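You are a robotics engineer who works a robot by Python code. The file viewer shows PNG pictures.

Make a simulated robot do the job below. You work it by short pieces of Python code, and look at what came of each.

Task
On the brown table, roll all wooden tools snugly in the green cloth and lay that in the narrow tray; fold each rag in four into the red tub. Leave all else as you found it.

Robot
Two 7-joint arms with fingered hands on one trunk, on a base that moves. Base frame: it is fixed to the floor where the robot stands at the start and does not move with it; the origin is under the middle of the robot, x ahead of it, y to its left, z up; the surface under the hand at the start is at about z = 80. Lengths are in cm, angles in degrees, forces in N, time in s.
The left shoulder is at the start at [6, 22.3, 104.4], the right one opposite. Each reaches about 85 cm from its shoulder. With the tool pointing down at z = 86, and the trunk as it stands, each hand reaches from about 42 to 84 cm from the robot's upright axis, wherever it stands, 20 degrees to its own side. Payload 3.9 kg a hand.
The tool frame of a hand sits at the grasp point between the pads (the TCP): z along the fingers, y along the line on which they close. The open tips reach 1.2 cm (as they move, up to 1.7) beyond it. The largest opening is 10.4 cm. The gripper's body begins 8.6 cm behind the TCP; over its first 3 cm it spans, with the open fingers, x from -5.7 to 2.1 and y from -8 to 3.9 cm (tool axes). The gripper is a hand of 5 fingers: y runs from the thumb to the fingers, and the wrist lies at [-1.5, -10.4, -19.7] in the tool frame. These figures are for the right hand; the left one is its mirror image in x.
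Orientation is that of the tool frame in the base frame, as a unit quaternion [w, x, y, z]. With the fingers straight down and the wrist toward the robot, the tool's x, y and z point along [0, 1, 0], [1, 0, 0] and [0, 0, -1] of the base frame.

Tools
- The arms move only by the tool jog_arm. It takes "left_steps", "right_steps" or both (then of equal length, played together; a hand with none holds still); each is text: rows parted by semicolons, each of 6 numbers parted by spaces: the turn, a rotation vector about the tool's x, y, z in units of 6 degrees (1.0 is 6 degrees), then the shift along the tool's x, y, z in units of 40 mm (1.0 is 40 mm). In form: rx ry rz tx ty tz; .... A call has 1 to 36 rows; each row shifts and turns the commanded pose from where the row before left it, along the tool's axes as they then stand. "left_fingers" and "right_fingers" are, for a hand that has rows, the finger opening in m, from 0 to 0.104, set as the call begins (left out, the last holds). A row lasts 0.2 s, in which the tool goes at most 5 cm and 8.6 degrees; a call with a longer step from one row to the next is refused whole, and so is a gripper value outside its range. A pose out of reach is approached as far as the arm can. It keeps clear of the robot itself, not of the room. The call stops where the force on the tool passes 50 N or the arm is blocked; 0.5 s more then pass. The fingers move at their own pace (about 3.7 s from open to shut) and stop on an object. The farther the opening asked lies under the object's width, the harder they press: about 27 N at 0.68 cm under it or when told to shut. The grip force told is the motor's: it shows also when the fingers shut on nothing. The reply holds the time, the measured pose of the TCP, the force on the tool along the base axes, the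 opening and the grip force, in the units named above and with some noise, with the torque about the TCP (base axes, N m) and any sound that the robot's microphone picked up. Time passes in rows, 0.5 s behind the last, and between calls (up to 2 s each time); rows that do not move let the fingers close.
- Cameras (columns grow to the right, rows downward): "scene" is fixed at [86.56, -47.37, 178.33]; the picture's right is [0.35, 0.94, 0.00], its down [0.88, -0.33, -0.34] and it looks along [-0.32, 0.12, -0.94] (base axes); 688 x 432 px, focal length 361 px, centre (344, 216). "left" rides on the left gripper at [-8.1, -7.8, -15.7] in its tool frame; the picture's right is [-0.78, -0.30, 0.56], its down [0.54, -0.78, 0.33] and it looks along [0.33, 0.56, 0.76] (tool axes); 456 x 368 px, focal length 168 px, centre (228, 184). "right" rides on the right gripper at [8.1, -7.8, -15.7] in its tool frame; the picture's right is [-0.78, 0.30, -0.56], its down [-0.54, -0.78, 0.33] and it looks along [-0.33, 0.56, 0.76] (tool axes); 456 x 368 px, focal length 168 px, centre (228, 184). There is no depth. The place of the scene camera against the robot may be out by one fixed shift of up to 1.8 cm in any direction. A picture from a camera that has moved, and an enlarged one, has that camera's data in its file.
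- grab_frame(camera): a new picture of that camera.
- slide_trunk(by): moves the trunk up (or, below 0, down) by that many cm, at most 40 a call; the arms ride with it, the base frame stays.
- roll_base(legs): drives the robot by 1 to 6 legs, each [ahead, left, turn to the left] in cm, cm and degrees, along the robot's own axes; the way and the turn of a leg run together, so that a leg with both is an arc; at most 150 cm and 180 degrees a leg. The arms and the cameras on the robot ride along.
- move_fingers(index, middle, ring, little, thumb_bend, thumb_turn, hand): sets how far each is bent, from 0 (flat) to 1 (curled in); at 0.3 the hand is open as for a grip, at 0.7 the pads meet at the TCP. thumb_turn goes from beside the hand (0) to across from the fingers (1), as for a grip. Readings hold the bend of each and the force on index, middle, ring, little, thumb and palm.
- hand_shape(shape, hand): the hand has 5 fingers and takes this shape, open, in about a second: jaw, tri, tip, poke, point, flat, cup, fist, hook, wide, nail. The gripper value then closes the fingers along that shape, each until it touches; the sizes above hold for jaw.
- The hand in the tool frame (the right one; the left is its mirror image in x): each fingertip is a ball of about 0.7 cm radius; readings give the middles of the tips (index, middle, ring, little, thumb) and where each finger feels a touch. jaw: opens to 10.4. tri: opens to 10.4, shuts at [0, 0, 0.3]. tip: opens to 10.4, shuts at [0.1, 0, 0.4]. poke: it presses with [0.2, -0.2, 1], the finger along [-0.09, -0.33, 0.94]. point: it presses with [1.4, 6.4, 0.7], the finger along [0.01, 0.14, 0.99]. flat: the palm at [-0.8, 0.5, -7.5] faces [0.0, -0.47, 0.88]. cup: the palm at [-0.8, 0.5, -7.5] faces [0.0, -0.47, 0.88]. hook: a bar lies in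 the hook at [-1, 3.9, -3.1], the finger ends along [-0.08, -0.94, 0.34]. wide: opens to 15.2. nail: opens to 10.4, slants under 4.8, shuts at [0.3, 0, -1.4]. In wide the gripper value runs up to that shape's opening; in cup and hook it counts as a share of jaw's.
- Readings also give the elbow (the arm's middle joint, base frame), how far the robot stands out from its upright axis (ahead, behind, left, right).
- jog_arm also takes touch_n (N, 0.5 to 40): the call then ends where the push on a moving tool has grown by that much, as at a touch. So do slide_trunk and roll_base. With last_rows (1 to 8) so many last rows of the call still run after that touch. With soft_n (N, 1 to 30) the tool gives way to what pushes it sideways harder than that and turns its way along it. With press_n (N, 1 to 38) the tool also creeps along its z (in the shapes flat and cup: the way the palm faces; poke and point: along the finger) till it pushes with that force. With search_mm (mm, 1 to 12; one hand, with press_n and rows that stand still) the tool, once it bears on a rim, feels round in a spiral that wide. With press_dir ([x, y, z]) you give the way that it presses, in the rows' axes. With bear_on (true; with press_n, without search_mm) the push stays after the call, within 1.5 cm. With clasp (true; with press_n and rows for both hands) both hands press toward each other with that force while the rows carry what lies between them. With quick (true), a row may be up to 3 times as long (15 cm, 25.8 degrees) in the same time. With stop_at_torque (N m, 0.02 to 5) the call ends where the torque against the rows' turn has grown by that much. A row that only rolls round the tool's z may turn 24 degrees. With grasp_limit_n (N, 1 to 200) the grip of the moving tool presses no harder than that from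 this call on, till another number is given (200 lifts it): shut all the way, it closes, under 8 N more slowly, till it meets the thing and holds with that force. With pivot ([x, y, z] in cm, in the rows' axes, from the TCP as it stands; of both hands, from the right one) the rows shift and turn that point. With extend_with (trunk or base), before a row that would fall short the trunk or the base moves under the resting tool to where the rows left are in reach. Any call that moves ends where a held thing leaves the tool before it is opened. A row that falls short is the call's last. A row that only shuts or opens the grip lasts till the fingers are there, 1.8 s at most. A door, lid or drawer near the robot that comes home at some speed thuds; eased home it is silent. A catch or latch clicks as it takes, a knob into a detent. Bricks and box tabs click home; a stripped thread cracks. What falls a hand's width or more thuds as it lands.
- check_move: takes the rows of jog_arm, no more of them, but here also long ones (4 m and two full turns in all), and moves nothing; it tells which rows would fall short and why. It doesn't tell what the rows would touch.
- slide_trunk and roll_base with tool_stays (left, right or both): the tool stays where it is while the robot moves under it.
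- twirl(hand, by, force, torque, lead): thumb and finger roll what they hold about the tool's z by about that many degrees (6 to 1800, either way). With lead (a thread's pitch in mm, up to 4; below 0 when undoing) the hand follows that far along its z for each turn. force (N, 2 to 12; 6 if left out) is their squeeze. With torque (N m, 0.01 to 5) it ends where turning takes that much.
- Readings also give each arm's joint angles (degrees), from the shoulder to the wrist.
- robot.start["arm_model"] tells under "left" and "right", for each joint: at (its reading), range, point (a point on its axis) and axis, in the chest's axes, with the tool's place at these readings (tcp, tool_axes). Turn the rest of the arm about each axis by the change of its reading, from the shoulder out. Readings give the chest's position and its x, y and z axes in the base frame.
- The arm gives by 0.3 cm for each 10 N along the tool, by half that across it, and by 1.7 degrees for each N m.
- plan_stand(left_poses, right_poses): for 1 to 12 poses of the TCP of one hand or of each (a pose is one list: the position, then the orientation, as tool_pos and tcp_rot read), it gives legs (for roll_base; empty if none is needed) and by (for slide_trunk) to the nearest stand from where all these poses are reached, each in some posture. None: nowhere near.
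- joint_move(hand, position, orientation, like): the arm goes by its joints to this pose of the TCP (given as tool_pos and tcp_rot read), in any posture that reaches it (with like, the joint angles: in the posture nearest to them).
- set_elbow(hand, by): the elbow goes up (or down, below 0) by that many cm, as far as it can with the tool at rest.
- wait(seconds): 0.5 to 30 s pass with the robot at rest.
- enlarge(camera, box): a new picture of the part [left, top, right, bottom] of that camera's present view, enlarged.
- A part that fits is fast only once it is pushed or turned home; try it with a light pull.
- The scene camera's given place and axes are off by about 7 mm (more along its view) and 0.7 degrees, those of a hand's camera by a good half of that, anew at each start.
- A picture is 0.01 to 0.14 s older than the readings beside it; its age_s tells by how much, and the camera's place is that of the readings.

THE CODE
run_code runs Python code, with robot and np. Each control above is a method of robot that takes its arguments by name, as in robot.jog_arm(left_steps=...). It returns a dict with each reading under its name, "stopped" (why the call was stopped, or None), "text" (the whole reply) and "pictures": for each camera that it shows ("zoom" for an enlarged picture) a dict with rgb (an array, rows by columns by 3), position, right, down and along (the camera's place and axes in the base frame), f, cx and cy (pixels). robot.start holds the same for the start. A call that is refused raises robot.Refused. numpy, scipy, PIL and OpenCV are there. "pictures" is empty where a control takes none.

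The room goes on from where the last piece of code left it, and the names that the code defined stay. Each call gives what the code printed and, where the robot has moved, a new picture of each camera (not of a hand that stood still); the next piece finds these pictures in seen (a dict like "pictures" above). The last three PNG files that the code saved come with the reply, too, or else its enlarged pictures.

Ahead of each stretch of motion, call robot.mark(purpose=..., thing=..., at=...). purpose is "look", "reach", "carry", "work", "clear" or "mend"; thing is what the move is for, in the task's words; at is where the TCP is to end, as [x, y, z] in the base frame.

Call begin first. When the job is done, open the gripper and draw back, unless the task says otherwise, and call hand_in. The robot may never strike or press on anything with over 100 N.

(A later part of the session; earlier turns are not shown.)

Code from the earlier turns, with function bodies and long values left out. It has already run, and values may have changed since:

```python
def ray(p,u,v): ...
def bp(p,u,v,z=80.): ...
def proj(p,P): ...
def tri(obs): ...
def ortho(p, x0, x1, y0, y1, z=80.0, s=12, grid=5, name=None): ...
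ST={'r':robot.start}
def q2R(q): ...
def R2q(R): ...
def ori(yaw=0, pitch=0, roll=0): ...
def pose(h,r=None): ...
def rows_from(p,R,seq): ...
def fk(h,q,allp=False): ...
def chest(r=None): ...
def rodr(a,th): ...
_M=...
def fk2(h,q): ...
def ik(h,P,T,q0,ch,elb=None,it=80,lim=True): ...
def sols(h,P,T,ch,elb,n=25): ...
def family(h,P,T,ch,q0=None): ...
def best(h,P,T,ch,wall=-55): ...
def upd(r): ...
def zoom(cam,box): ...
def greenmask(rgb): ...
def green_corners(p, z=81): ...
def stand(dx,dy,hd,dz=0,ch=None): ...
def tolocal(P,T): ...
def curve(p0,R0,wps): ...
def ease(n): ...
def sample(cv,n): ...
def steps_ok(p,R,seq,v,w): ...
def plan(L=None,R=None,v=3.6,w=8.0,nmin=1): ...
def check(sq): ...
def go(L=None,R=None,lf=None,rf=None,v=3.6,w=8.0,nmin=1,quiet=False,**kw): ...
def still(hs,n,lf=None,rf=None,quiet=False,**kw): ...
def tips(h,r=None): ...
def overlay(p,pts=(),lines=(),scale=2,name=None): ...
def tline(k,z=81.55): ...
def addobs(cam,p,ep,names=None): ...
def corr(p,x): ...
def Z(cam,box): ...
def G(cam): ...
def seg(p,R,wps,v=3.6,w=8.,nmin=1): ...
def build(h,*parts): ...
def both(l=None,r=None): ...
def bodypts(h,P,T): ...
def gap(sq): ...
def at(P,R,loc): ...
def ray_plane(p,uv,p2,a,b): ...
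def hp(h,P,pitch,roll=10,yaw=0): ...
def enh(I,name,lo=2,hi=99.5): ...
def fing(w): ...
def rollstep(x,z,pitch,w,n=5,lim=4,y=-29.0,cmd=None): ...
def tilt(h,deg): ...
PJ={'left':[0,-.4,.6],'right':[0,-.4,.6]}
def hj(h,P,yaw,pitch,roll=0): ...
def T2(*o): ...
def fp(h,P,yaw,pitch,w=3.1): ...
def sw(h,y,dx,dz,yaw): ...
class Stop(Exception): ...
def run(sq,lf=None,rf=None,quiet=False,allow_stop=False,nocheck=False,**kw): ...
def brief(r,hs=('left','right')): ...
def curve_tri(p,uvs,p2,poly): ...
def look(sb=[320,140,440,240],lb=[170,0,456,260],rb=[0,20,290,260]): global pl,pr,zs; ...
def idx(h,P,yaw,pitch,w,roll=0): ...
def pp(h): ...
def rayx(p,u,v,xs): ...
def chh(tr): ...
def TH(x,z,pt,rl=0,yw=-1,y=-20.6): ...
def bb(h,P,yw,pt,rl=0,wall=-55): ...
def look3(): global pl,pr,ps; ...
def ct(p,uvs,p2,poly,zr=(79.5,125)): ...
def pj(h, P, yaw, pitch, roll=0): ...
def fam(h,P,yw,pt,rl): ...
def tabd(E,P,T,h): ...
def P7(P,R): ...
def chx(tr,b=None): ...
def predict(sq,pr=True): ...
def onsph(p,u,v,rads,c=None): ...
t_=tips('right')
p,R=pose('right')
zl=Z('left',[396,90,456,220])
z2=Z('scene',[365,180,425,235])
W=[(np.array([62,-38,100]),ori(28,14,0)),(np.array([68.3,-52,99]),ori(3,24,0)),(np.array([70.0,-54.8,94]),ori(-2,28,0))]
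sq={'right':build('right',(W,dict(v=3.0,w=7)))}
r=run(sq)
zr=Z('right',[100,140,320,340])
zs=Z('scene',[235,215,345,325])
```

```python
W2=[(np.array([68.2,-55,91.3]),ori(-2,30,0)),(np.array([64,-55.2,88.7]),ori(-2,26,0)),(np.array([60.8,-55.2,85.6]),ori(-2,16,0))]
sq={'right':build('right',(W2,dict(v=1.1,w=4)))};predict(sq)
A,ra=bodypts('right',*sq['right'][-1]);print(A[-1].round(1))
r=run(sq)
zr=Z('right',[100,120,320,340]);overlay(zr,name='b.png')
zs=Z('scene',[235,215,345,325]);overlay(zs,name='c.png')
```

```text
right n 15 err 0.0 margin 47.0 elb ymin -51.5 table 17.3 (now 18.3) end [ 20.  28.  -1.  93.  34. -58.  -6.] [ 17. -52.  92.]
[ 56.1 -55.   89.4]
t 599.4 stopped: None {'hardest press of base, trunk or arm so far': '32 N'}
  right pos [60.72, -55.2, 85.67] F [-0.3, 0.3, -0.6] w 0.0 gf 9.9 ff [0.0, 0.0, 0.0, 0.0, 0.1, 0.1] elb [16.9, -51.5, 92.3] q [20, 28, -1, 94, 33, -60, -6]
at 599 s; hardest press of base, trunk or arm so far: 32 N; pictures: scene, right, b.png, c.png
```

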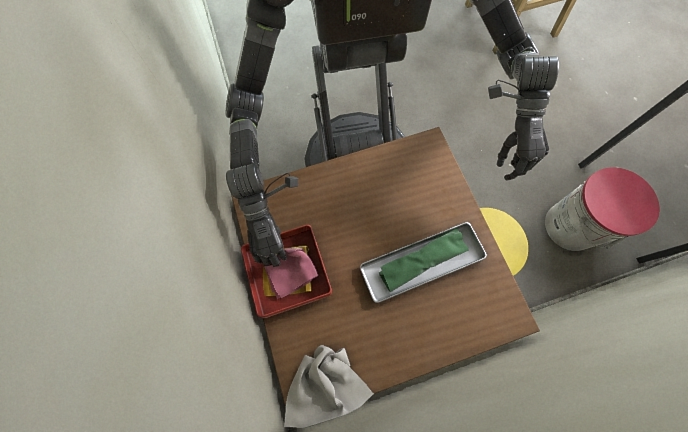

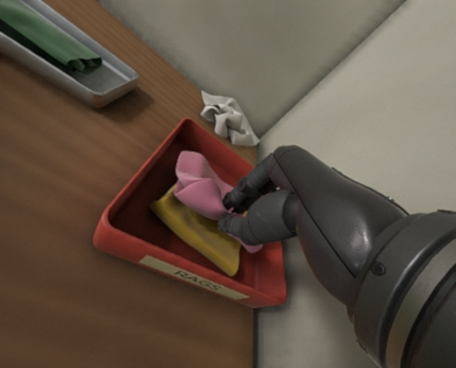

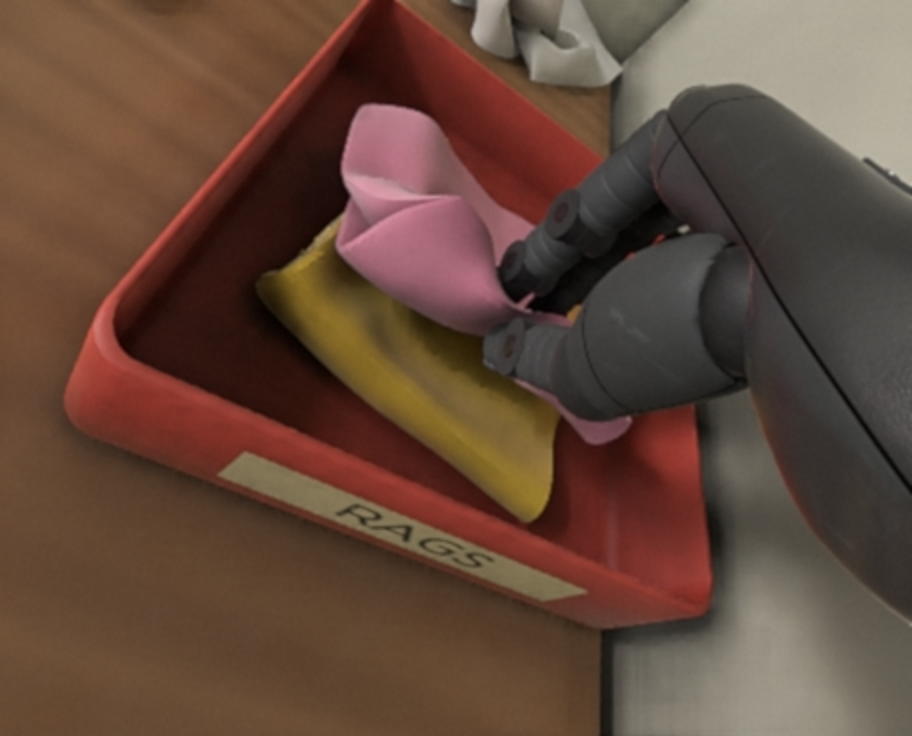

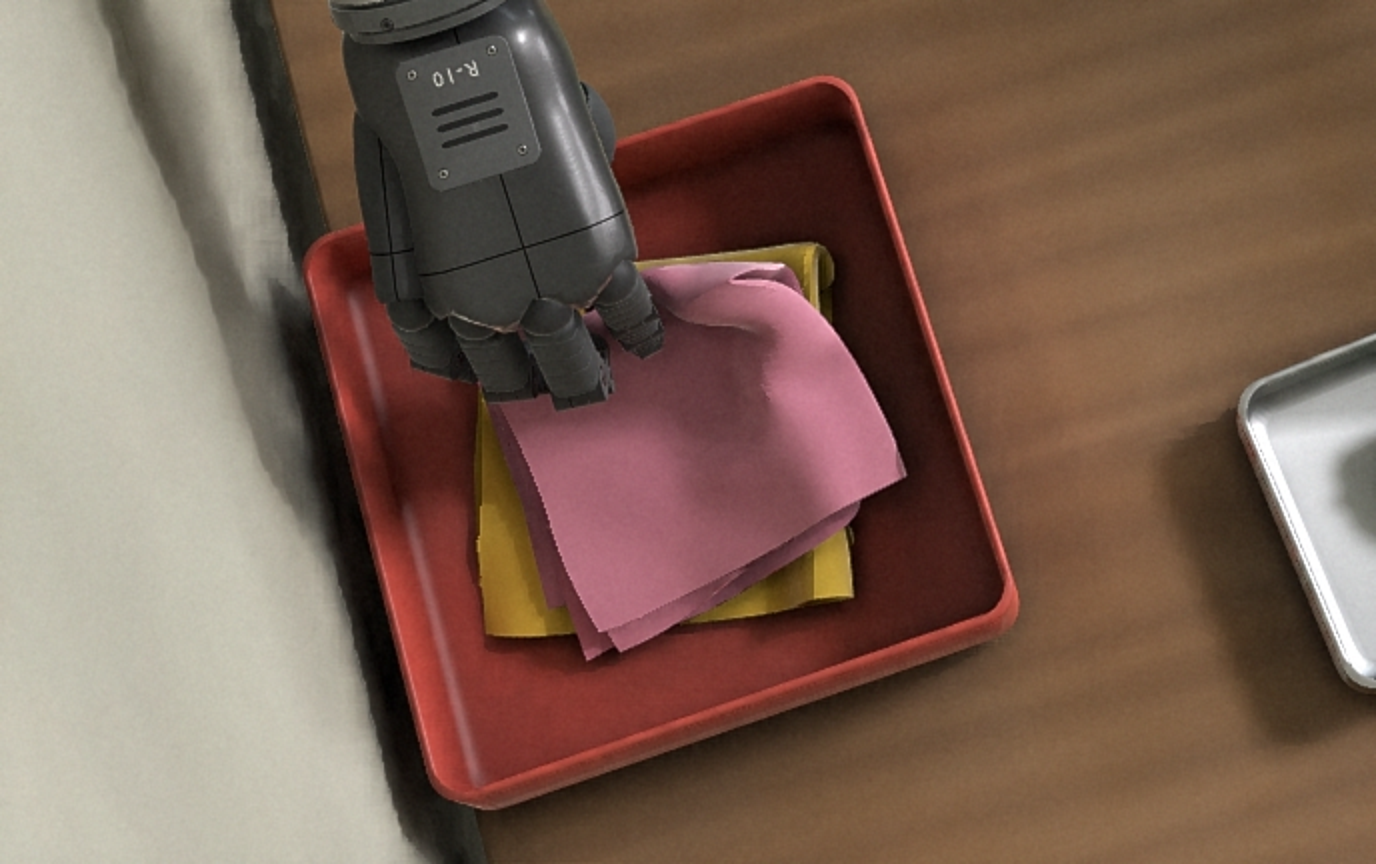

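```python
robot.mark(purpose='clear',thing='pink rag in the red tub',at=[64,-41,99])
p,R=pose('right')
sq={'right':build('right',([(p+np.array([-.2,0,-.7]),ori(-2,11,0))],dict(nmin=4)),([(p+np.array([-1.0,0,1.4]),ori(-2,6,0)),(p+np.array([-3,0,3.2]),ori(-2,5,0)),(np.array([59.5,-51.5,95]),ori(0,10,0)),(np.array([64,-41,99]),ori(0,15,0))],dict(v=2.0,w=5)))};predict(sq)
r=run(sq,rf=2.6)
zr=Z('right',[170,215,290,360]);overlay(zr,name='b.png')
zs=Z('scene',[245,228,335,312]);overlay(zs,name='c.png')
```

```text
right n 20 err 0.0 margin 31.0 elb ymin -53.6 table 17.7 (now 17.6) end [ 38.  19. -15. 106.  21. -84.  12.] [ 27. -48.  95.]
t 604.6 stopped: None {'hardest press of base, trunk or arm so far': '32 N'}
  right pos [63.94, -41.01, 98.94] F [-0.4, -0.6, -0.6] w 2.62 gf 0.0 ff [0.0, 0.0, 0.0, 0.0, 0.0, 0.0] elb [26.5, -48.3, 95.3] q [38, 19, -15, 106, 21, -84, 12]
at 605 s; hardest press of base, trunk or arm so far: 32 N; pictures: scene, right, b.png, c.png
```

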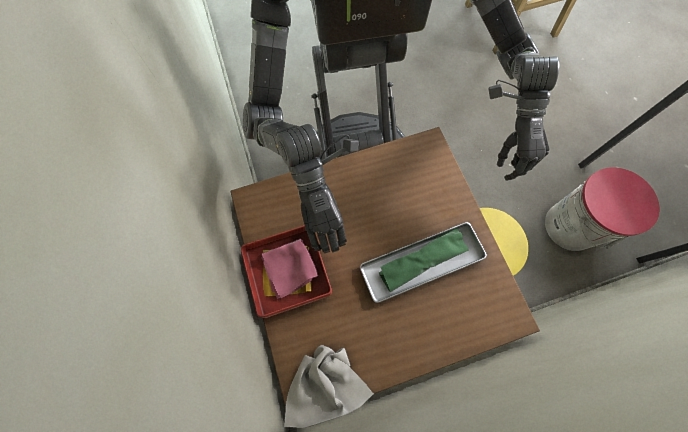

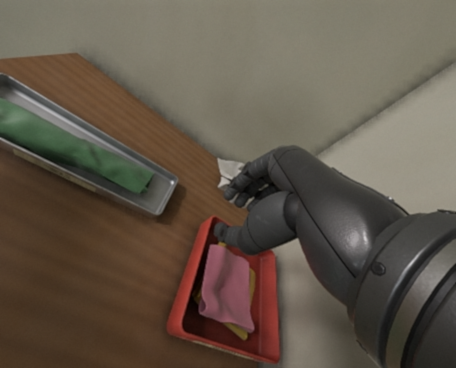

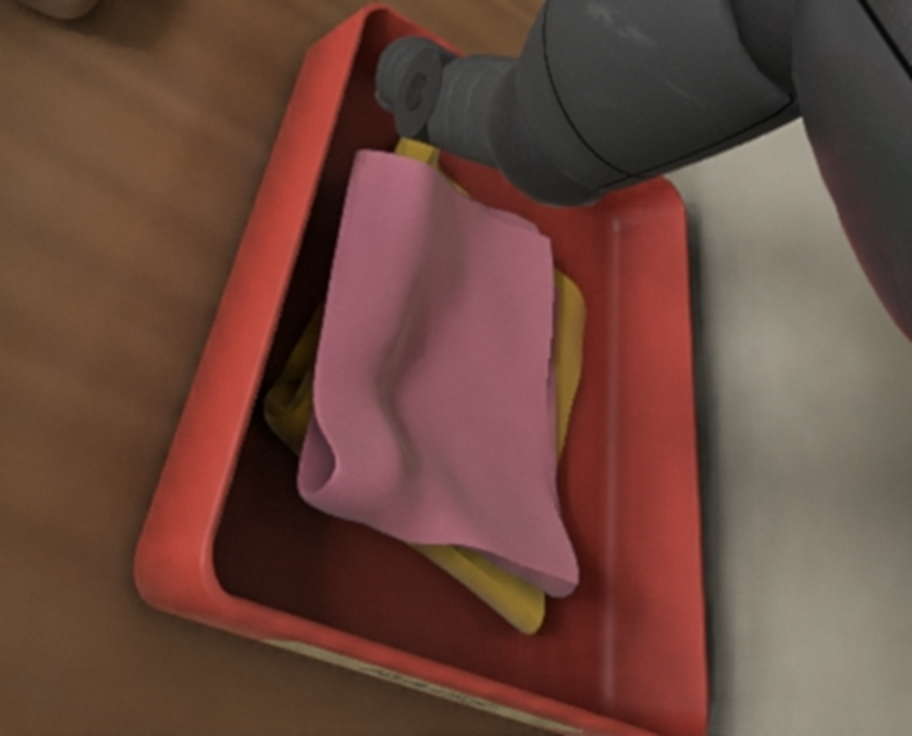

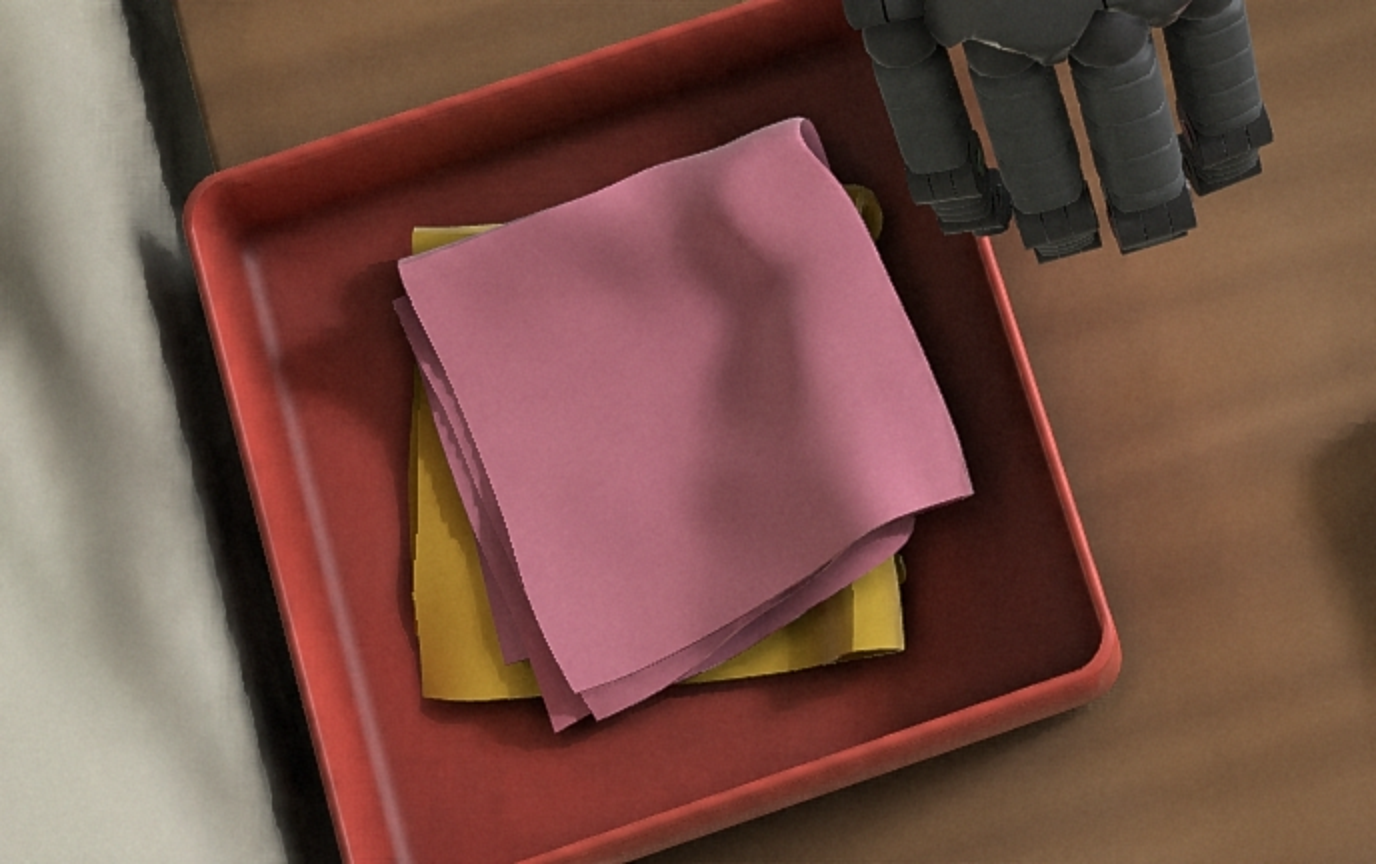

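```python
print(brief(ST['r']) if callable(brief) else '')
ps=G('scene')
z1=Z('scene',[255,312,395,432])
```

```text
t 604.6 stopped: None {'hardest press of base, trunk or arm so far': '32 N'}
  left pos [62.03, 4.06, 97.02] F [0.6, 0.4, 0.3] w 2.7 gf 0.1 ff [0.0, 0.1, 0.0, 0.0, 0.1, 0.0] elb [31.0, 26.1, 95.1] q [23, 36, -7, 124, 34, -86, 34]
  right pos [63.94, -41.01, 98.94] F [-0.4, -0.6, -0.6] w 2.62 gf 0.0 ff [0.0, 0.0, 0.0, 0.0, 0.0, 0.0] elb [26.5, -48.3, 95.3] q [38, 19, -15, 106, 21, -84, 12]
None
at 605 s; hardest press of base, trunk or arm so far: 32 N; pictures: 992_zoom.png
```

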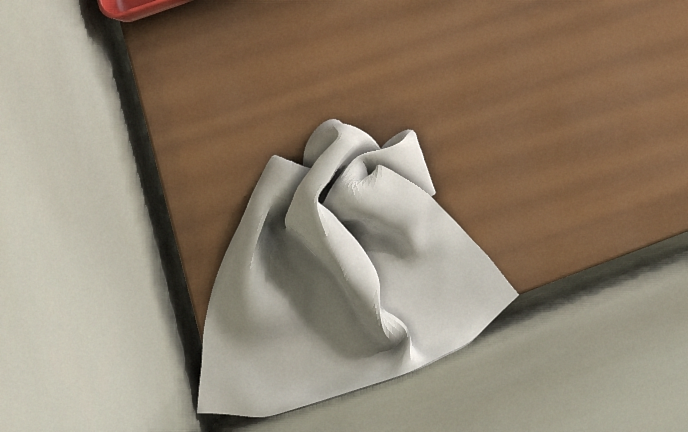

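```python
look3()
overlay(ps,name='c.png')
print(z1['f'],z1['cx'],z1['cy'],z1['position'])
for nm,uv in dict(farL=(198,412),farR=(519,293),nearL=(274,156),lobeTop=(335,120),lobeR=(413,130),cornerR=(436,194),ridge1=(320,205),ridge2=(375,280),ridge3=(405,335),mid=(380,168)).items():
    print(nm,[bp(z1,*uv,z).round(1).tolist() for z in (80.3,82,84)])
print(ST['r'].keys())
```

```text
1299.8 412.4 -345.6 [ 86.36604622 -47.14439826 177.48350638]
farL [[98.7, -66.7, 80.3], [98.5, -66.4, 82.0], [98.2, -66.0, 84.0]]
farR [[99.4, -44.3, 80.3], [99.2, -44.4, 82.0], [98.9, -44.4, 84.0]]
nearL [[85.5, -57.2, 80.3], [85.5, -57.0, 82.0], [85.5, -56.8, 84.0]]
lobeTop [[84.7, -52.4, 80.3], [84.8, -52.3, 82.0], [84.8, -52.2, 84.0]]
lobeR [[87.2, -47.5, 80.3], [87.2, -47.5, 82.0], [87.2, -47.5, 84.0]]
cornerR [[91.7, -47.4, 80.3], [91.6, -47.4, 82.0], [91.5, -47.4, 84.0]]
ridge1 [[89.6, -55.2, 80.3], [89.5, -55.0, 82.0], [89.5, -54.9, 84.0]]
ridge2 [[95.3, -53.2, 80.3], [95.2, -53.1, 82.0], [95.0, -52.9, 84.0]]
ridge3 [[99.1, -52.4, 80.3], [98.9, -52.3, 82.0], [98.7, -52.2, 84.0]]
mid [[88.8, -50.5, 80.3], [88.7, -50.4, 82.0], [88.7, -50.4, 84.0]]
dict_keys(['stopped', 'text', 't', 'left_tool_pos', 'left_tcp_rot', 'left_force', 'left_wrist_torque', 'left_gripper_width', 'left_gripper_force', 'left_shape', 'left_bend', 'left_finger forces', 'left_fingertips', 'left_joint angles', 'left_elbow', 'right_tool_pos', 'right_tcp_rot', 'right_force', 'right_wrist_torque', 'right_gripper_width', 'right_gripper_force', 'right_shape', 'right_bend', 'right_finger forces', 'right_fingertips', 'right_joint angles', 'right_elbow', "right joints allow a turn about the tool's z of", 'trunk travel left (down, up)', 'robot x, y, heading', 'stands out', 'chest position', 'chest axes', 'hardest press of base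, trunk or arm so far', 'stops so far', 'pictures'])
at 605 s; hardest press of base, trunk or arm so far: 32 N; pictures: a.png, b.png, c.png
```

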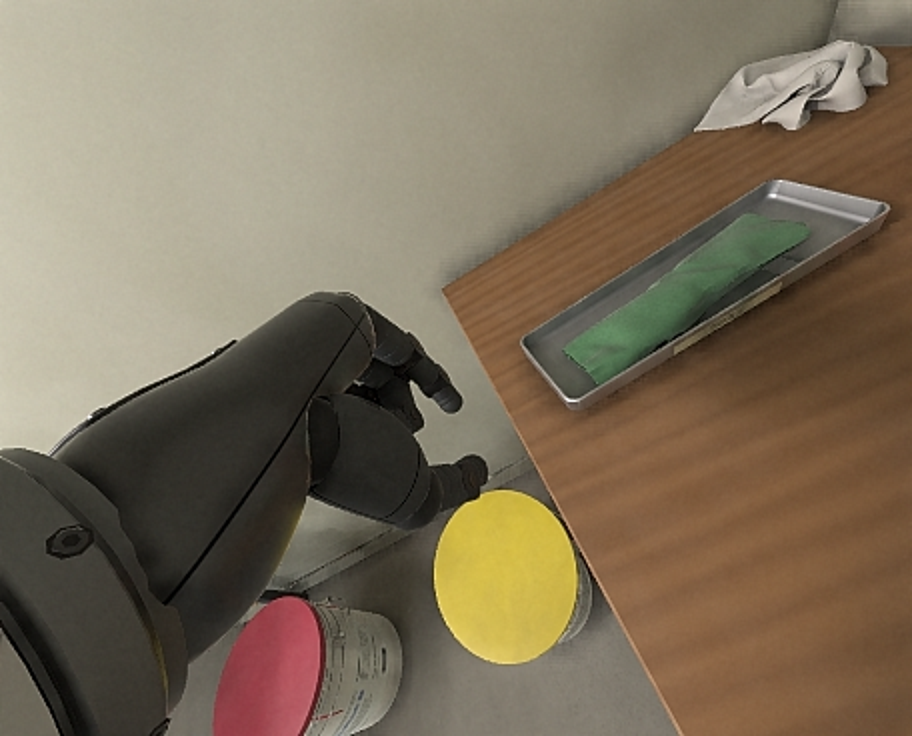

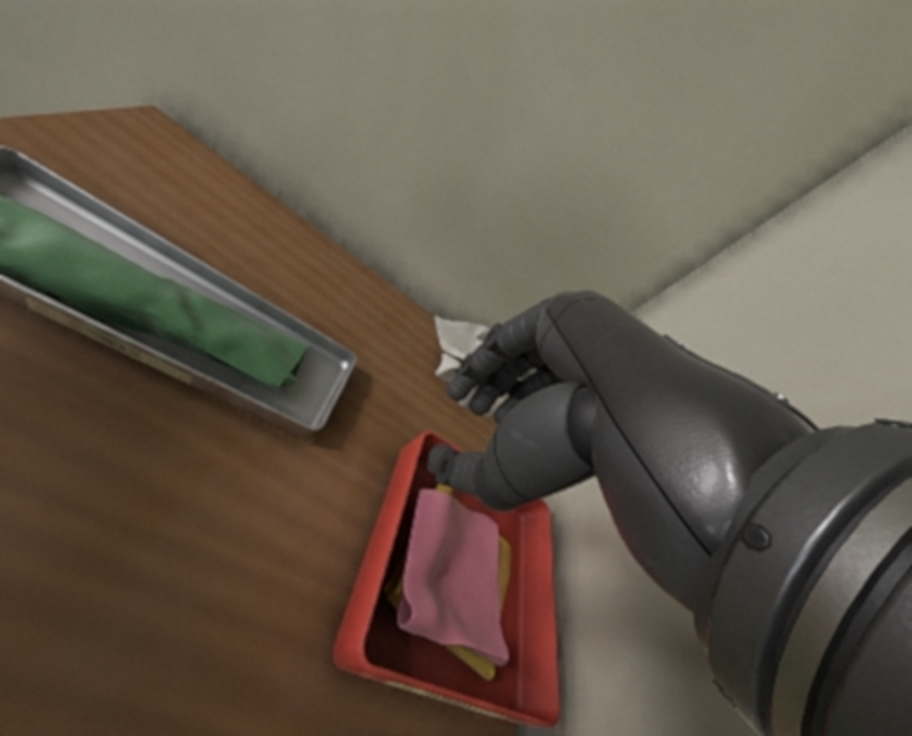

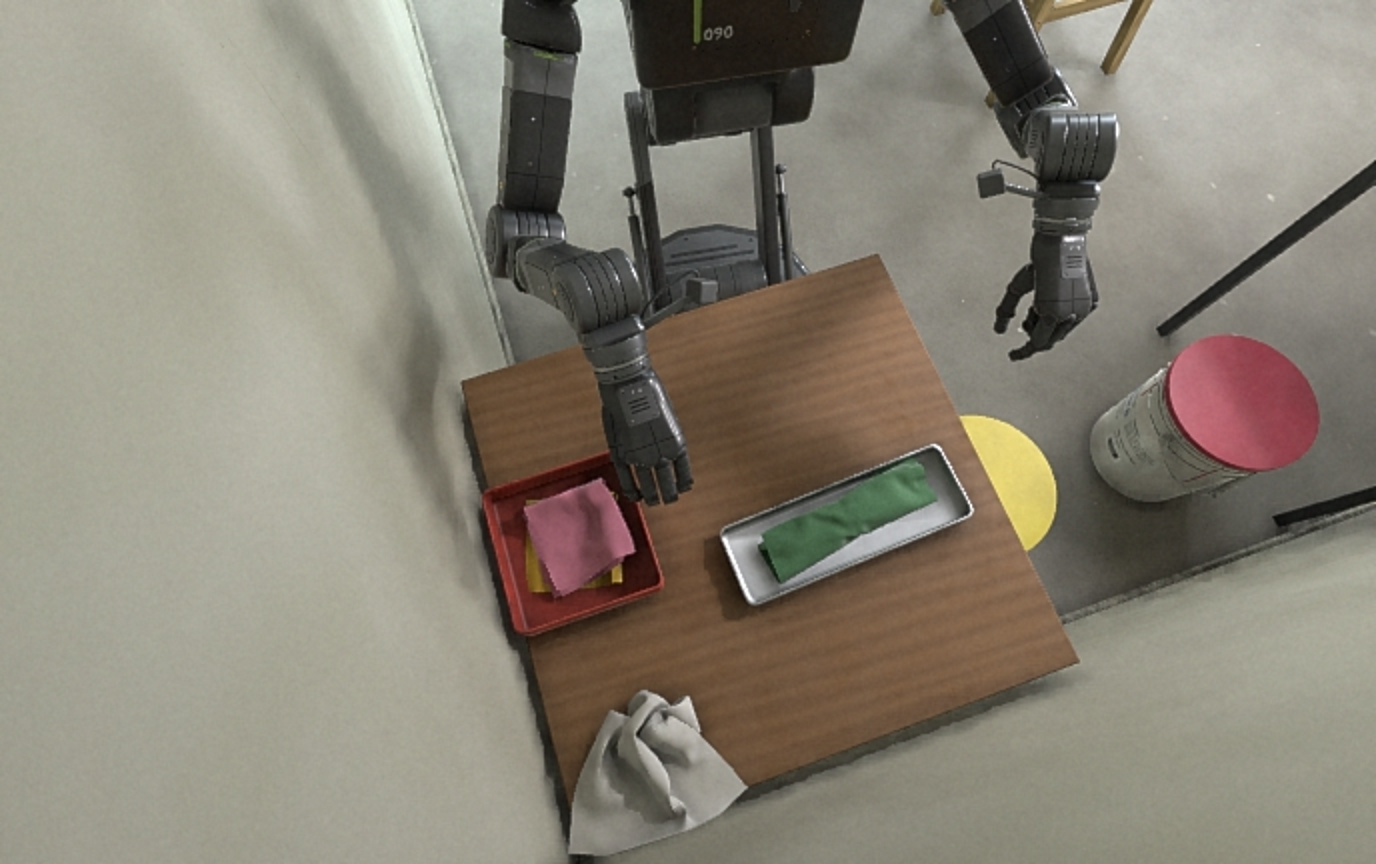

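```python
zl=Z('left',[340,5,456,85])
zs=Z('scene',[295,338,375,388])
print(zl['f'],zl['position'],zs['f'])
```

```text
659.0 [ 51.5548335    0.67408685 111.94380107] 3105.0
at 605 s; hardest press of base, trunk or arm so far: 32 N; pictures: 996_zoom.png, 997_zoom.png
```

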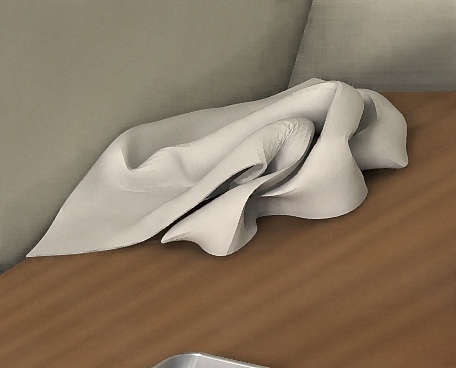

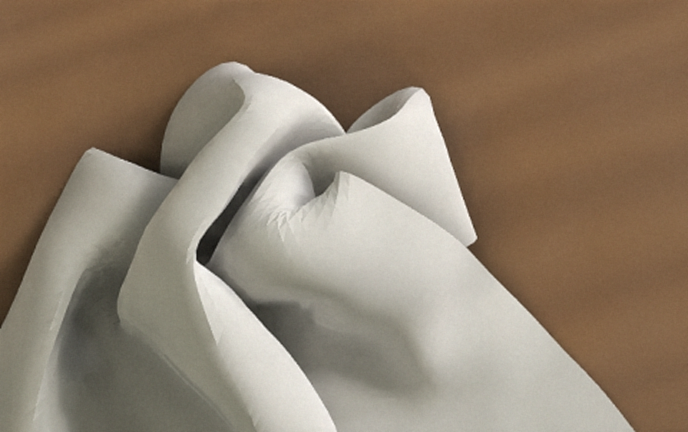

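```python
def T1(*o):
    X,e=tri(list(o));return X.round(2).tolist(),np.round(e,2).tolist()
print('cornerNR',T1((zs,90,150),(zl,407,165)))
print('cornerNL',T1((zs,476,240),(zl,163,240)))
print('farL',T1((z1,519,293),(zl,27,256)))
print('fold left edge',T1((zs,340,172),(zl,266,165)))
print('lobe left',T1((zs,420,88),(zl,225,256)))
def ct1(p,uvs,p2,poly,zr=(79.5,95)): return ct(p,[(2*u,2*v) for u,v in uvs],p2,[(2*u,2*v) for u,v in poly],zr)
print('side edge R', ct1(zl,[(407,165),(408,135),(402,115),(388,98),(372,90)],zs,[(90,150),(50,230),(0,325)]))
print('near edge R', ct1(zl,[(400,167),(385,168),(365,168)],zs,[(90,150),(175,177)]))
print('ridge', ct1(zl,[(345,84),(355,92),(363,108),(350,140),(368,192)],zs,[(120,320),(125,260),(180,170),(240,105),(245,70),(225,62),(175,100),(160,170)]))
for tr in (14,8,2,-2):
    ch=chx(tr)
    print(tr,[ (yw,pt,bb('right',(86.5,-56.5,81),yw,pt)) for yw,pt in ((0,10),(-20,10),(-20,25),(-20,40))])
print(PJ)
```

```text
cornerNR ([85.42, -57.21, 80.43], [0.08, 0.08])
cornerNL ([91.58, -47.49, 80.76], [0.06, 0.06])
farL ([99.41, -44.31, 80.41], [0.01, 0.01])
fold left edge ([88.46, -50.42, 83.82], [0.03, 0.03])
lobe left ([87.22, -47.54, 80.31], [0.01, 0.01])
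side edge R [([85.4, -57.3, 80.4], 11), ([86.3, -57.9, 81.6], 0), ([88.4, -60.2, 81.5], 0), ([89.6, -60.4, 82.3], 51), ([90.2, -59.7, 83.0], 111)]
near edge R [([85.6, -57.1, 80.4], 1), ([86.0, -56.5, 80.6], 0), ([86.5, -55.7, 81.0], 0)]
ridge [([90.1, -57.2, 84.6], 15), ([89.4, -57.1, 84.2], 0), ([86.5, -53.8, 85.0], 0), ([86.2, -53.1, 83.8], 0), ([85.1, -54.4, 80.5], 0)]
14 [(0, 10, None), (-20, 10, None), (-20, 25, None), (-20, 40, None)]
8 [(0, 10, None), (-20, 10, None), (-20, 25, None), (-20, 40, (15, [66, 8, -16, 16, 103, 7, -82], [38, -44, 98], 14))]
2 [(0, 10, None), (-20, 10, None), (-20, 25, (30, [70, 15, -26, 39, 9, -37, 24], [39, -48, 93], 36)), (-20, 40, (60, [69, 25, -55, 48, -12, -27, 72], [36, -52, 92], 46))]
-2 [(0, 10, None), (-20, 10, (30, [88, 11, -26, 23, 19, -51, 12], [44, -47, 97], 20)), (-20, 25, (60, [80, 26, -55, 49, 24, -42, 41], [39, -53, 93], 47)), (-20, 40, (135, [109, 25, -139, 58, 5, -33, 132], [41, -53, 105], 7))]
{'left': [0, -0.4, 0.6], 'right': [0, -0.4, 0.6]}
at 605 s; hardest press of base, trunk or arm so far: 32 N; pictures: none, as the robot has not moved
```

```python
ch=chx(14)
for P in ((76,-51,108),(78,-52,108),(80,-53,108),(78,-52,110)):
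    print(P,[(yw,pt,bb('right',P,yw,pt)) for yw,pt in ((-15,18),(-20,25))])
for tr in (0,-2,-4,-6):
    ch=chx(tr)
    print(tr,ch[0].round(1))
    for yw,pt in ((-5,15),(-15,10),(-15,18),(-25,15)):
        print('   ',yw,pt,fam('right',(88,-57.3,80.8),yw,pt,0)[:8])
print(ST['r']['stands out'],ST['r']['chest position'])
```

```text
(76, -51, 108) [(-15, 18, (45, [70, 28, -37, 72, 28, -70, 28], [34, -54, 110], 44)), (-20, 25, (45, [65, 28, -37, 78, 17, -69, 36], [33, -54, 108], 46))]
(78, -52, 108) [(-15, 18, (45, [73, 26, -39, 64, 29, -66, 25], [35, -53, 111], 48)), (-20, 25, (45, [68, 26, -38, 71, 18, -65, 35], [34, -53, 109], 49))]
(80, -53, 108) [(-15, 18, (75, [89, 31, -73, 55, 50, -53, 35], [35, -55, 118], 52)), (-20, 25, (60, [77, 30, -55, 63, 28, -57, 41], [34, -54, 113], 52))]
(78, -52, 110) [(-15, 18, (45, [75, 26, -39, 63, 30, -68, 24], [35, -53, 112], 47)), (-20, 25, (45, [70, 26, -38, 71, 20, -66, 34], [34, -53, 110], 48))]
0 [ 12.7 -13.1 105. ]
    -5 15 []
    -15 10 []
    -15 18 [(0, 11, [43, -45, 98]), (15, 11, [43, -46, 98]), (30, 11, [43, -46, 99]), (45, 11, [43, -47, 99]), (60, 11, [43, -47, 99]), (75, 11, [43, -47, 100]), (90, 11, [43, -47, 100]), (105, 11, [43, -47, 101])]
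    -25 15 []
-2 [ 13.2 -13.2 103. ]
    -5 15 []
    -15 10 []
    -15 18 [(0, 24, [43, -46, 94]), (15, 24, [43, -47, 94]), (30, 24, [43, -48, 95]), (45, 24, [42, -49, 96]), (60, 24, [42, -50, 97]), (75, 24, [42, -50, 98]), (90, 24, [42, -51, 99]), (105, 24, [42, -50, 101])]
    -25 15 [(0, 15, [44, -44, 97]), (15, 15, [44, -45, 97]), (30, 15, [44, -45, 97]), (45, 15, [44, -46, 97]), (60, 15, [44, -47, 98]), (75, 15, [44, -47, 99]), (90, 15, [44, -47, 99]), (105, 15, [44, -47, 100])]
-4 [ 13.8 -13.3 100.9]
    -5 15 [(0, 13, [44, -47, 96]), (15, 13, [44, -48, 96]), (30, 13, [44, -48, 97]), (45, 13, [44, -48, 97]), (60, 13, [44, -49, 97]), (75, 13, [44, -49, 98]), (90, 13, [44, -49, 99]), (105, 13, [44, -49, 99])]
    -15 10 []
    -15 18 [(0, 30, [44, -45, 91]), (15, 31, [43, -47, 91]), (30, 31, [43, -49, 92]), (45, 31, [42, -50, 93]), (60, 31, [42, -51, 95]), (75, 31, [42, -52, 96]), (90, 31, [42, -52, 98]), (105, 31, [42, -52, 100])]
    -25 15 [(0, 25, [45, -44, 93]), (15, 25, [44, -45, 93]), (30, 25, [44, -47, 94]), (45, 25, [44, -48, 95]), (60, 25, [44, -49, 96]), (75, 25, [43, -49, 97]), (90, 25, [43, -50, 98]), (105, 25, [44, -50, 100])]
-6 [ 14.4 -13.4  98.9]
    -5 15 [(0, 23, [45, -47, 93]), (15, 23, [44, -48, 93]), (30, 23, [44, -50, 93]), (45, 23, [43, -51, 94]), (60, 23, [43, -51, 95]), (75, 23, [43, -52, 97]), (90, 23, [43, -52, 97]), (105, 23, [43, -52, 99])]
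    -15 10 [(0, 6, [46, -46, 98]), (15, 5, [46, -46, 98]), (30, 5, [46, -46, 98]), (45, 5, [46, -46, 98]), (60, 5, [46, -46, 98]), (75, 5, [46, -46, 98]), (90, 5, [46, -46, 98]), (105, 5, [46, -46, 98])]
    -15 18 [(0, 30, [44, -46, 89]), (15, 35, [44, -48, 89]), (30, 36, [43, -50, 90]), (45, 36, [42, -51, 91]), (60, 36, [42, -52, 93]), (75, 36, [42, -53, 95]), (90, 36, [42, -54, 97]), (105, 36, [42, -53, 99])]
    -25 15 [(0, 28, [45, -44, 91]), (15, 31, [45, -46, 91]), (30, 31, [44, -48, 92]), (45, 31, [44, -49, 93]), (60, 31, [44, -50, 94]), (75, 31, [43, -51, 96]), (90, 31, [43, -51, 98]), (105, 31, [43, -51, 99])]
[63.0, 36.0, 49.0, 39.0] [8.61, -11.99, 119.25]
at 605 s; hardest press of base, trunk or arm so far: 32 N; pictures: none, as the robot has not moved
```

```python
ch=chest()
for Pend in ((82,-53.5,109),(83,-54,108),(81,-53,109)):
    sq=plan(R=[(np.array([72,-47,104.5]),ori(-8,17,0)),(np.array(Pend,float),ori(-15,18,0))])
    predict(sq);print(check(sq)[:160])
    q=np.array(ST['r']['right_joint angles'])
    for P,T in sq['right']: q,e,E,m=ik('right',P,T,q,chest(),it=20)
    for k in range(1,18):
        q,e,E,m=ik('right',np.array(Pend)-[0,0,k],T,q,chx(14-k),it=20)
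    print('after trunk',q.round(0),E.round(1),m)
    for a in np.linspace(0,1,8):
        P=(np.array(Pend)-[0,0,17])*(1-a)+np.array([88,-57.3,81])*a
        q,e,E,m=ik('right',P,T,q,chx(-3),it=20)
    print('at grasp',q.round(0),E.round(1),m,e)
q=np.array(ST['r']['left_joint angles']);P,T=pose('left')
for k in range(1,18): q,e,E,m=ik('left',P,T,q,chx(14-k),it=20)
print('left',q.round(0),E.round(1),m,e,tabd(E,P,T,'left')[0])
```

```text
right n 9 err 0.0 margin 32.0 elb ymin -48.2 table 18.1 (now 17.8) end [ 77.  12. -16.  43.  14. -61.   7.] [ 39. -46. 113.]
every row is in reach
after trunk [ 78.  16. -14.  66.  14. -74.  10.] [ 41.3 -49.   90.2] 38.65241514337765
at grasp [ 83.  12. -15.  31.  16. -46.   3.] [ 43.  -47.2  92.8] 28.53107960607093 4.7166229848877865e-06
right n 9 err 0.0 margin 32.0 elb ymin -48.3 table 18.1 (now 17.8) end [ 79.  11. -16.  36.  15. -57.   6.] [ 39. -46. 114.]
every row is in reach
after trunk [ 79.  15. -14.  62.  14. -71.  10.] [ 41.5 -48.8  90.5] 38.29928068983935
at grasp [ 83.  12. -15.  31.  16. -46.   3.] [ 43.  -47.2  92.8] 28.531068217611562 3.3912395433855895e-06
right n 9 err 0.0 margin 32.0 elb ymin -48.2 table 18.1 (now 17.8) end [ 74.  13. -16.  49.  14. -65.   8.] [ 38. -47. 111.]
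every row is in reach
after trunk [ 76.  16. -14.  69.  14. -76.  11.] [ 40.9 -49.2  89.4] 38.58750911516785
at grasp [ 83.  12. -15.  31.  16. -46.   3.] [ 43.  -47.2  92.8] 28.531092032121833 6.092691600115171e-06
left [  65.   40.   -7.  128.   54. -115.   46.] [45.7 25.4 87.6] 0.0 0.005496227561397215 24.595161730329668
at 605 s; hardest press of base, trunk or arm so far: 32 N; pictures: scene
```

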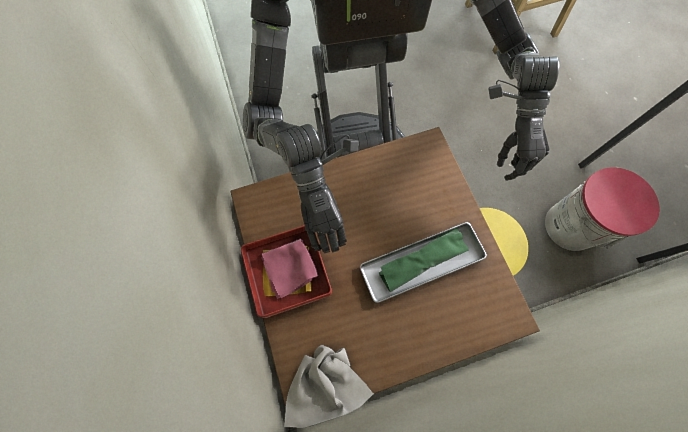

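```python
def armpts(h,q,ch):
    c,C=ch;p,R,pts,axs=fk2(h,np.array(q,float));return c+pts@C.T,axs@C.T
RIM=np.array([(54.9,-45.1),(54.3,-64.2),(73.5,-64.9),(73.9,-45.8),(54.9,-45.1)])
t_=np.linspace(0,1,30)[:,None];RIMP=np.vstack([np.c_[RIM[i]*(1-t_)+RIM[i+1]*t_,np.full(30,85.8)] for i in range(4)])
def fore(q,ch):
    P,A=armpts('right',q,ch);a=A[4]*np.sign(A[4]@(P[5]-P[3]));s0=(P[3]-P[4])@a;s1=(P[6]-P[4])@a
    S=P[4]+a*np.linspace(s0,s1,25)[:,None]
    return S,np.linalg.norm(S[:,None]-RIMP[None],axis=2).min().round(1),S[:,2].min().round(1),S[:,1].min().round(1)
P,A=armpts('right',ST['r']['right_joint angles'],chest());print(P.round(1));print(A.round(2))
S,*o=fore(ST['r']['right_joint angles'],chest());print(S[[0,-1]].round(1),o)
overlay(ps,[(s,4.2) for s in S[::4]],name='a.png')
for tr in (-2,-3,-4):
  for yw,pt in ((-15,18),(-18,15)):
    for o in family('right',np.array([88,-57.3,80.8]),ori(yw,pt,0),chx(tr))[1:7:1]:
        print(tr,yw,pt,o[0],o[2].round(1),int(o[3]),fore(o[1],chx(tr))[1:])
```

```text
[[  9.8 -27.6 119.2]
 [  8.6 -34.4 119.2]
 [ 13.4 -38.5 111.8]
 [ 26.5 -48.   95.4]
 [ 34.6 -46.7 101. ]
 [ 48.6 -42.3 115.4]
 [ 52.9 -42.3 112. ]]
[[-0.18 -0.98  0.  ]
 [-0.79  0.14 -0.6 ]
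 [ 0.5  -0.42 -0.76]
 [-0.14 -0.9   0.41]
 [ 0.68  0.22  0.7 ]
 [ 0.13 -0.98  0.17]
 [ 0.79  0.   -0.61]]
[[ 28.  -48.8  94.2]
 [ 49.  -42.1 115.8]] [np.float64(25.1), np.float64(94.2), np.float64(-48.8)]
-2 -15 18 15 [ 42.9 -47.   94.1] 24 (np.float64(8.0), np.float64(92.3), np.float64(-55.6))
-2 -15 18 30 [ 42.5 -48.2  94.7] 24 (np.float64(8.6), np.float64(93.1), np.float64(-55.4))
-2 -15 18 45 [ 42.3 -49.2  95.6] 24 (np.float64(9.3), np.float64(94.3), np.float64(-55.2))
-2 -15 18 60 [ 42.2 -50.   96.8] 24 (np.float64(10.3), np.float64(95.9), np.float64(-55.1))
-2 -15 18 75 [ 42.2 -50.5  98.1] 24 (np.float64(10.4), np.float64(96.1), np.float64(-55.0))
-2 -15 18 90 [ 42.2 -50.6  99.5] 24 (np.float64(10.3), np.float64(95.8), np.float64(-55.0))
-2 -18 15 15 [ 43.9 -45.9  97. ] 15 (np.float64(10.0), np.float64(95.1), np.float64(-55.1))
-2 -18 15 30 [ 43.7 -46.6  97.4] 15 (np.float64(10.4), np.float64(95.7), np.float64(-54.9))
-2 -18 15 45 [ 43.6 -47.1  97.8] 15 (np.float64(10.9), np.float64(96.4), np.float64(-54.8))
-2 -18 15 60 [ 43.5 -47.5  98.3] 15 (np.float64(11.3), np.float64(97.1), np.float64(-54.8))
-2 -18 15 75 [ 43.5 -47.7  98.8] 15 (np.float64(11.3), np.float64(97.0), np.float64(-54.7))
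-2 -18 15 90 [ 43.5 -47.8  99.5] 15 (np.float64(11.3), np.float64(96.8), np.float64(-54.7))
-3 -15 18 15 [ 43.1 -46.9  92.6] 28 (np.float64(7.1), np.float64(90.7), np.float64(-55.5))
-3 -15 18 30 [ 42.6 -48.4  93.2] 28 (np.float64(7.6), np.float64(91.5), np.float64(-55.3))
-3 -15 18 45 [ 42.3 -49.6  94.2] 28 (np.float64(8.4), np.float64(92.8), np.float64(-55.1))
-3 -15 18 60 [ 42.1 -50.6  95.5] 28 (np.float64(9.5), np.float64(94.5), np.float64(-54.9))
-3 -15 18 75 [ 42.  -51.3  97.1] 28 (np.float64(10.5), np.float64(96.3), np.float64(-54.8))
-3 -15 18 90 [ 42.1 -51.5  98.7] 28 (np.float64(10.4), np.float64(96.0), np.float64(-54.8))
-3 -18 15 15 [ 43.8 -46.4  95. ] 21 (np.float64(8.7), np.float64(93.1), np.float64(-54.9))
-3 -18 15 30 [ 43.6 -47.4  95.4] 21 (np.float64(9.2), np.float64(93.8), np.float64(-54.8))
-3 -18 15 45 [ 43.3 -48.3  96.3] 21 (np.float64(10.0), np.float64(95.0), np.float64(-54.7))
-3 -18 15 60 [ 43.2 -48.9  97.2] 21 (np.float64(10.8), np.float64(96.3), np.float64(-54.6))
-3 -18 15 75 [ 43.2 -49.3  98.2] 21 (np.float64(11.3), np.float64(97.0), np.float64(-54.5))
-3 -18 15 90 [ 43.2 -49.4  99.4] 21 (np.float64(11.3), np.float64(96.8), np.float64(-54.5))
-4 -15 18 15 [ 43.2 -47.2  91.3] 31 (np.float64(6.2), np.float64(89.4), np.float64(-55.4))
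-4 -15 18 30 [ 42.7 -48.8  92. ] 31 (np.float64(6.8), np.float64(90.3), np.float64(-55.2))
-4 -15 18 45 [ 42.3 -50.2  93.2] 31 (np.float64(7.8), np.float64(91.8), np.float64(-55.0))
-4 -15 18 60 [ 42.1 -51.3  94.6] 31 (np.float64(8.9), np.float64(93.6), np.float64(-54.8))
-4 -15 18 75 [ 41.9 -52.1  96.3] 31 (np.float64(10.2), np.float64(95.8), np.float64(-54.7))
-4 -15 18 90 [ 42.  -52.3  98.2] 31 (np.float64(10.4), np.float64(96.1), np.float64(-54.7))
-4 -18 15 15 [ 43.9 -46.8  93.4] 25 (np.float64(7.7), np.float64(91.6), np.float64(-54.8))
-4 -18 15 30 [ 43.5 -48.   94. ] 25 (np.float64(8.3), np.float64(92.4), np.float64(-54.7))
-4 -18 15 45 [ 43.3 -49.1  95. ] 25 (np.float64(9.1), np.float64(93.6), np.float64(-54.5))
-4 -18 15 60 [ 43.1 -49.9  96.2] 25 (np.float64(10.2), np.float64(95.3), np.float64(-54.4))
-4 -18 15 75 [ 43.  -50.3  97.5] 25 (np.float64(11.3), np.float64(97.1), np.float64(-54.4))
-4 -18 15 90 [ 43.  -50.5  98.9] 25 (np.float64(11.3), np.float64(96.9), np.float64(-54.4))
at 605 s; hardest press of base, trunk or arm so far: 32 N; pictures: a.png
```

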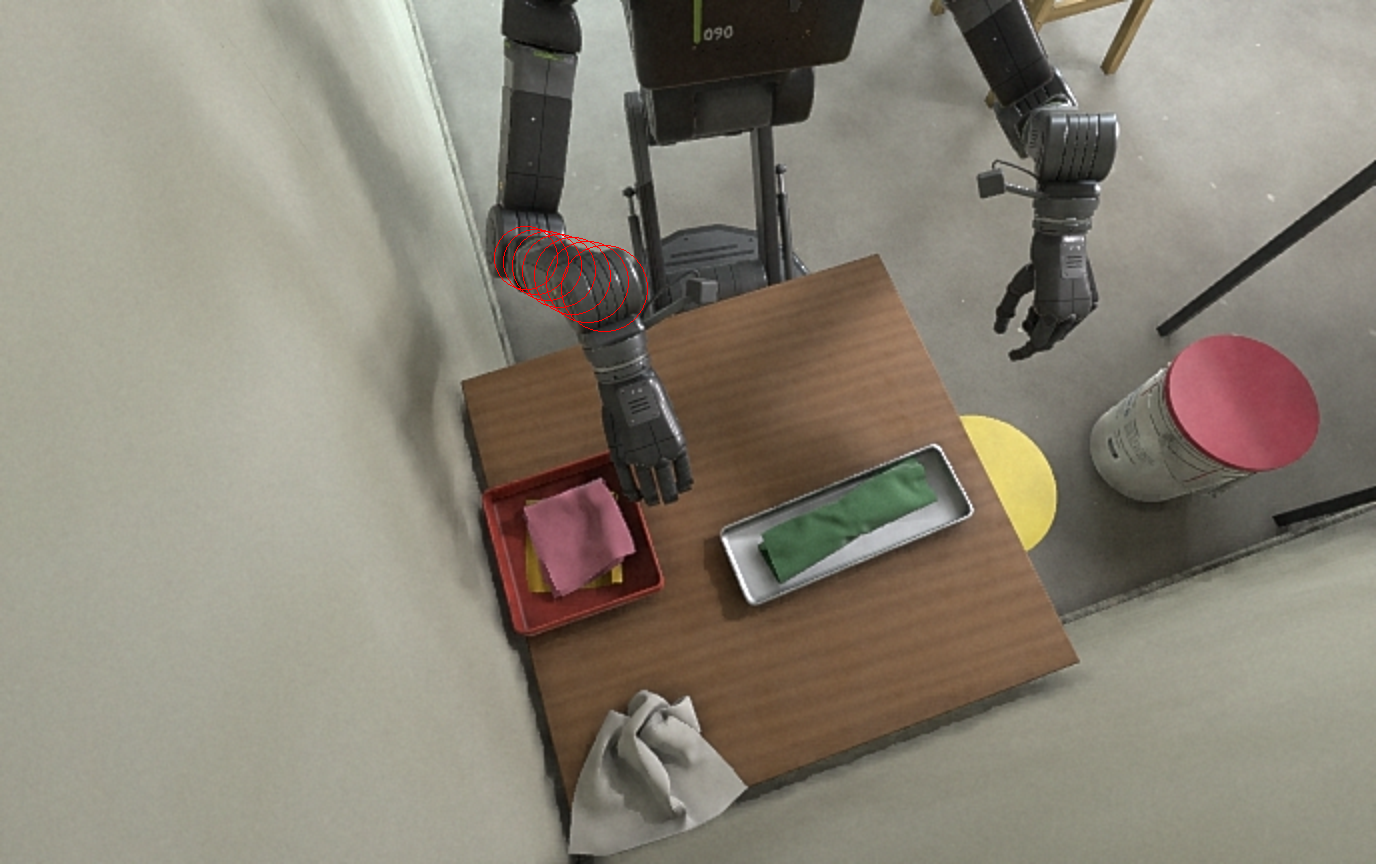

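```python
for tr in (-4,-7,-10):
    ch=chx(tr)
    for yw,pt,rl in ((-15,3,0),(-30,3,-15),(-30,3,15),(-45,3,20),(-45,3,30),(-45,3,-25),(-60,3,30),(-60,3,40),(-35,6,25)):
        T=ori(yw,pt,rl);P=np.array([87.8,-57.6,81.0]);W=P+T@np.array([-1.5,-10.4,-19.7])
        o=[x for x in family('right',P,T,ch) if x[3]>5]
        if o:
            print(tr,(yw,pt,rl),'W',W.round(0),[(x[0],int(x[3]),x[2].round(0).astype(int).tolist(),float(fore(x[1],ch)[1])) for x in o[:7:2]],o[min(2,len(o)-1)][1].round(0))
print(_M['right']['rg'])
```

```text
-4 (-45, 3, 30) W [ 72. -57.  97.] [(0, 25, [44, -47, 93], 7.3), (30, 25, [43, -50, 94], 8.2), (60, 25, [42, -51, 96], 10.0), (90, 25, [42, -52, 99], 10.9)] [ 88.  17. -30.  27.  32. -50.  44.]
-4 (-60, 3, 30) W [ 73. -53.  97.] [(0, 29, [44, -45, 91], 6.2), (30, 31, [43, -48, 92], 7.1), (60, 31, [43, -51, 95], 9.3), (90, 31, [42, -52, 98], 11.0)] [ 85.  14. -27.  33.  12. -57.  67.]
-4 (-60, 3, 40) W [ 70. -54.  95.] [(0, 30, [42, -45, 87], 3.6), (30, 40, [41, -50, 89], 4.7), (60, 41, [40, -53, 92], 7.2), (90, 41, [40, -55, 97], 8.6)] [ 78.  18. -25.  44.  15. -53.  72.]
-4 (-35, 6, 25) W [ 72. -58.  97.] [(0, 17, [44, -47, 95], 8.8), (30, 17, [43, -49, 96], 9.4), (60, 17, [43, -50, 97], 10.7), (90, 17, [43, -50, 99], 11.3)] [ 91.  16. -31.  20.  38. -47.  28.]
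-7 (-45, 3, 20) W [ 74. -55.  98.] [(0, 20, [46, -46, 94], 7.7), (30, 20, [45, -48, 94], 8.3), (60, 20, [44, -49, 95], 9.9), (90, 20, [44, -50, 98], 12.5)] [ 95.  13. -26.  23.  20. -59.  41.]
-7 (-45, 3, 30) W [ 72. -57.  97.] [(0, 33, [44, -47, 89], 4.7), (30, 33, [43, -51, 90], 5.9), (60, 33, [42, -53, 93], 8.2), (90, 33, [42, -54, 97], 11.0)] [ 89.  18. -26.  35.  28. -57.  46.]
-7 (-60, 3, 30) W [ 73. -53.  97.] [(0, 29, [45, -45, 88], 3.8), (30, 37, [44, -49, 89], 5.0), (60, 37, [43, -52, 92], 7.7), (90, 37, [42, -53, 97], 11.0)] [ 87.  16. -26.  40.  12. -63.  67.]
-7 (-60, 3, 40) W [ 70. -54.  95.] [(0, 30, [43, -45, 84], 1.6), (30, 42, [42, -51, 86], 3.0), (60, 47, [40, -55, 90], 5.9), (90, 47, [40, -56, 96], 8.8)] [ 80.  19. -24.  50.  16. -58.  72.]
-7 (-35, 6, 25) W [ 72. -58.  97.] [(0, 28, [45, -47, 91], 5.7), (30, 28, [44, -50, 92], 6.7), (60, 28, [43, -52, 94], 8.8), (90, 28, [42, -53, 97], 11.3)] [ 91.  18. -26.  30.  33. -55.  32.]
-10 (-30, 3, 15) W [ 75. -57.  99.] [(0, 5, [46, -47, 97], 10.2), (30, 5, [46, -47, 97], 10.3), (60, 5, [46, -47, 97], 10.3), (90, 5, [46, -47, 97], 10.2)] [108.  12. -33.   7.  37. -56.  17.]
-10 (-45, 3, 20) W [ 74. -55.  98.] [(0, 28, [46, -46, 90], 5.0), (30, 28, [45, -49, 91], 6.1), (60, 28, [45, -51, 93], 8.4), (90, 28, [44, -52, 96], 11.2)] [ 97.  15. -28.  30.  22. -65.  43.]
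-10 (-45, 3, 30) W [ 72. -57.  97.] [(0, 33, [45, -47, 86], 2.7), (30, 38, [44, -51, 88], 4.0), (60, 38, [42, -54, 91], 6.8), (90, 38, [42, -55, 95], 10.2)] [ 91.  20. -26.  40.  28. -63.  47.]
-10 (-60, 3, 30) W [ 73. -53.  97.] [(0, 29, [46, -45, 85], 1.8), (30, 40, [44, -50, 87], 3.2), (60, 42, [43, -53, 90], 6.3), (90, 42, [42, -55, 95], 10.2)] [ 90.  17. -26.  45.  13. -68.  67.]
-10 (-60, 3, 40) W [ 70. -54.  95.] [(0, 30, [44, -46, 82], 0.6), (30, 43, [42, -52, 84], 1.5), (60, 51, [41, -56, 88], 4.7), (90, 51, [40, -57, 94], 8.7)] [ 83.  21. -24.  54.  16. -63.  72.]
-10 (-35, 6, 25) W [ 72. -58.  97.] [(0, 33, [45, -48, 88], 3.4), (30, 34, [44, -51, 89], 4.7), (60, 34, [43, -54, 92], 7.3), (90, 34, [42, -55, 96], 10.4)] [ 93.  20. -26.  36.  33. -61.  34.]
[[ -66.  170.]
 [ -23.  147.]
 [-147.  147.]
 [   2.  144.]
 [-164.  164.]
 [-115.  115.]
 [-172.  172.]]
at 605 s; hardest press of base, trunk or arm so far: 32 N; pictures: none, as the robot has not moved
```

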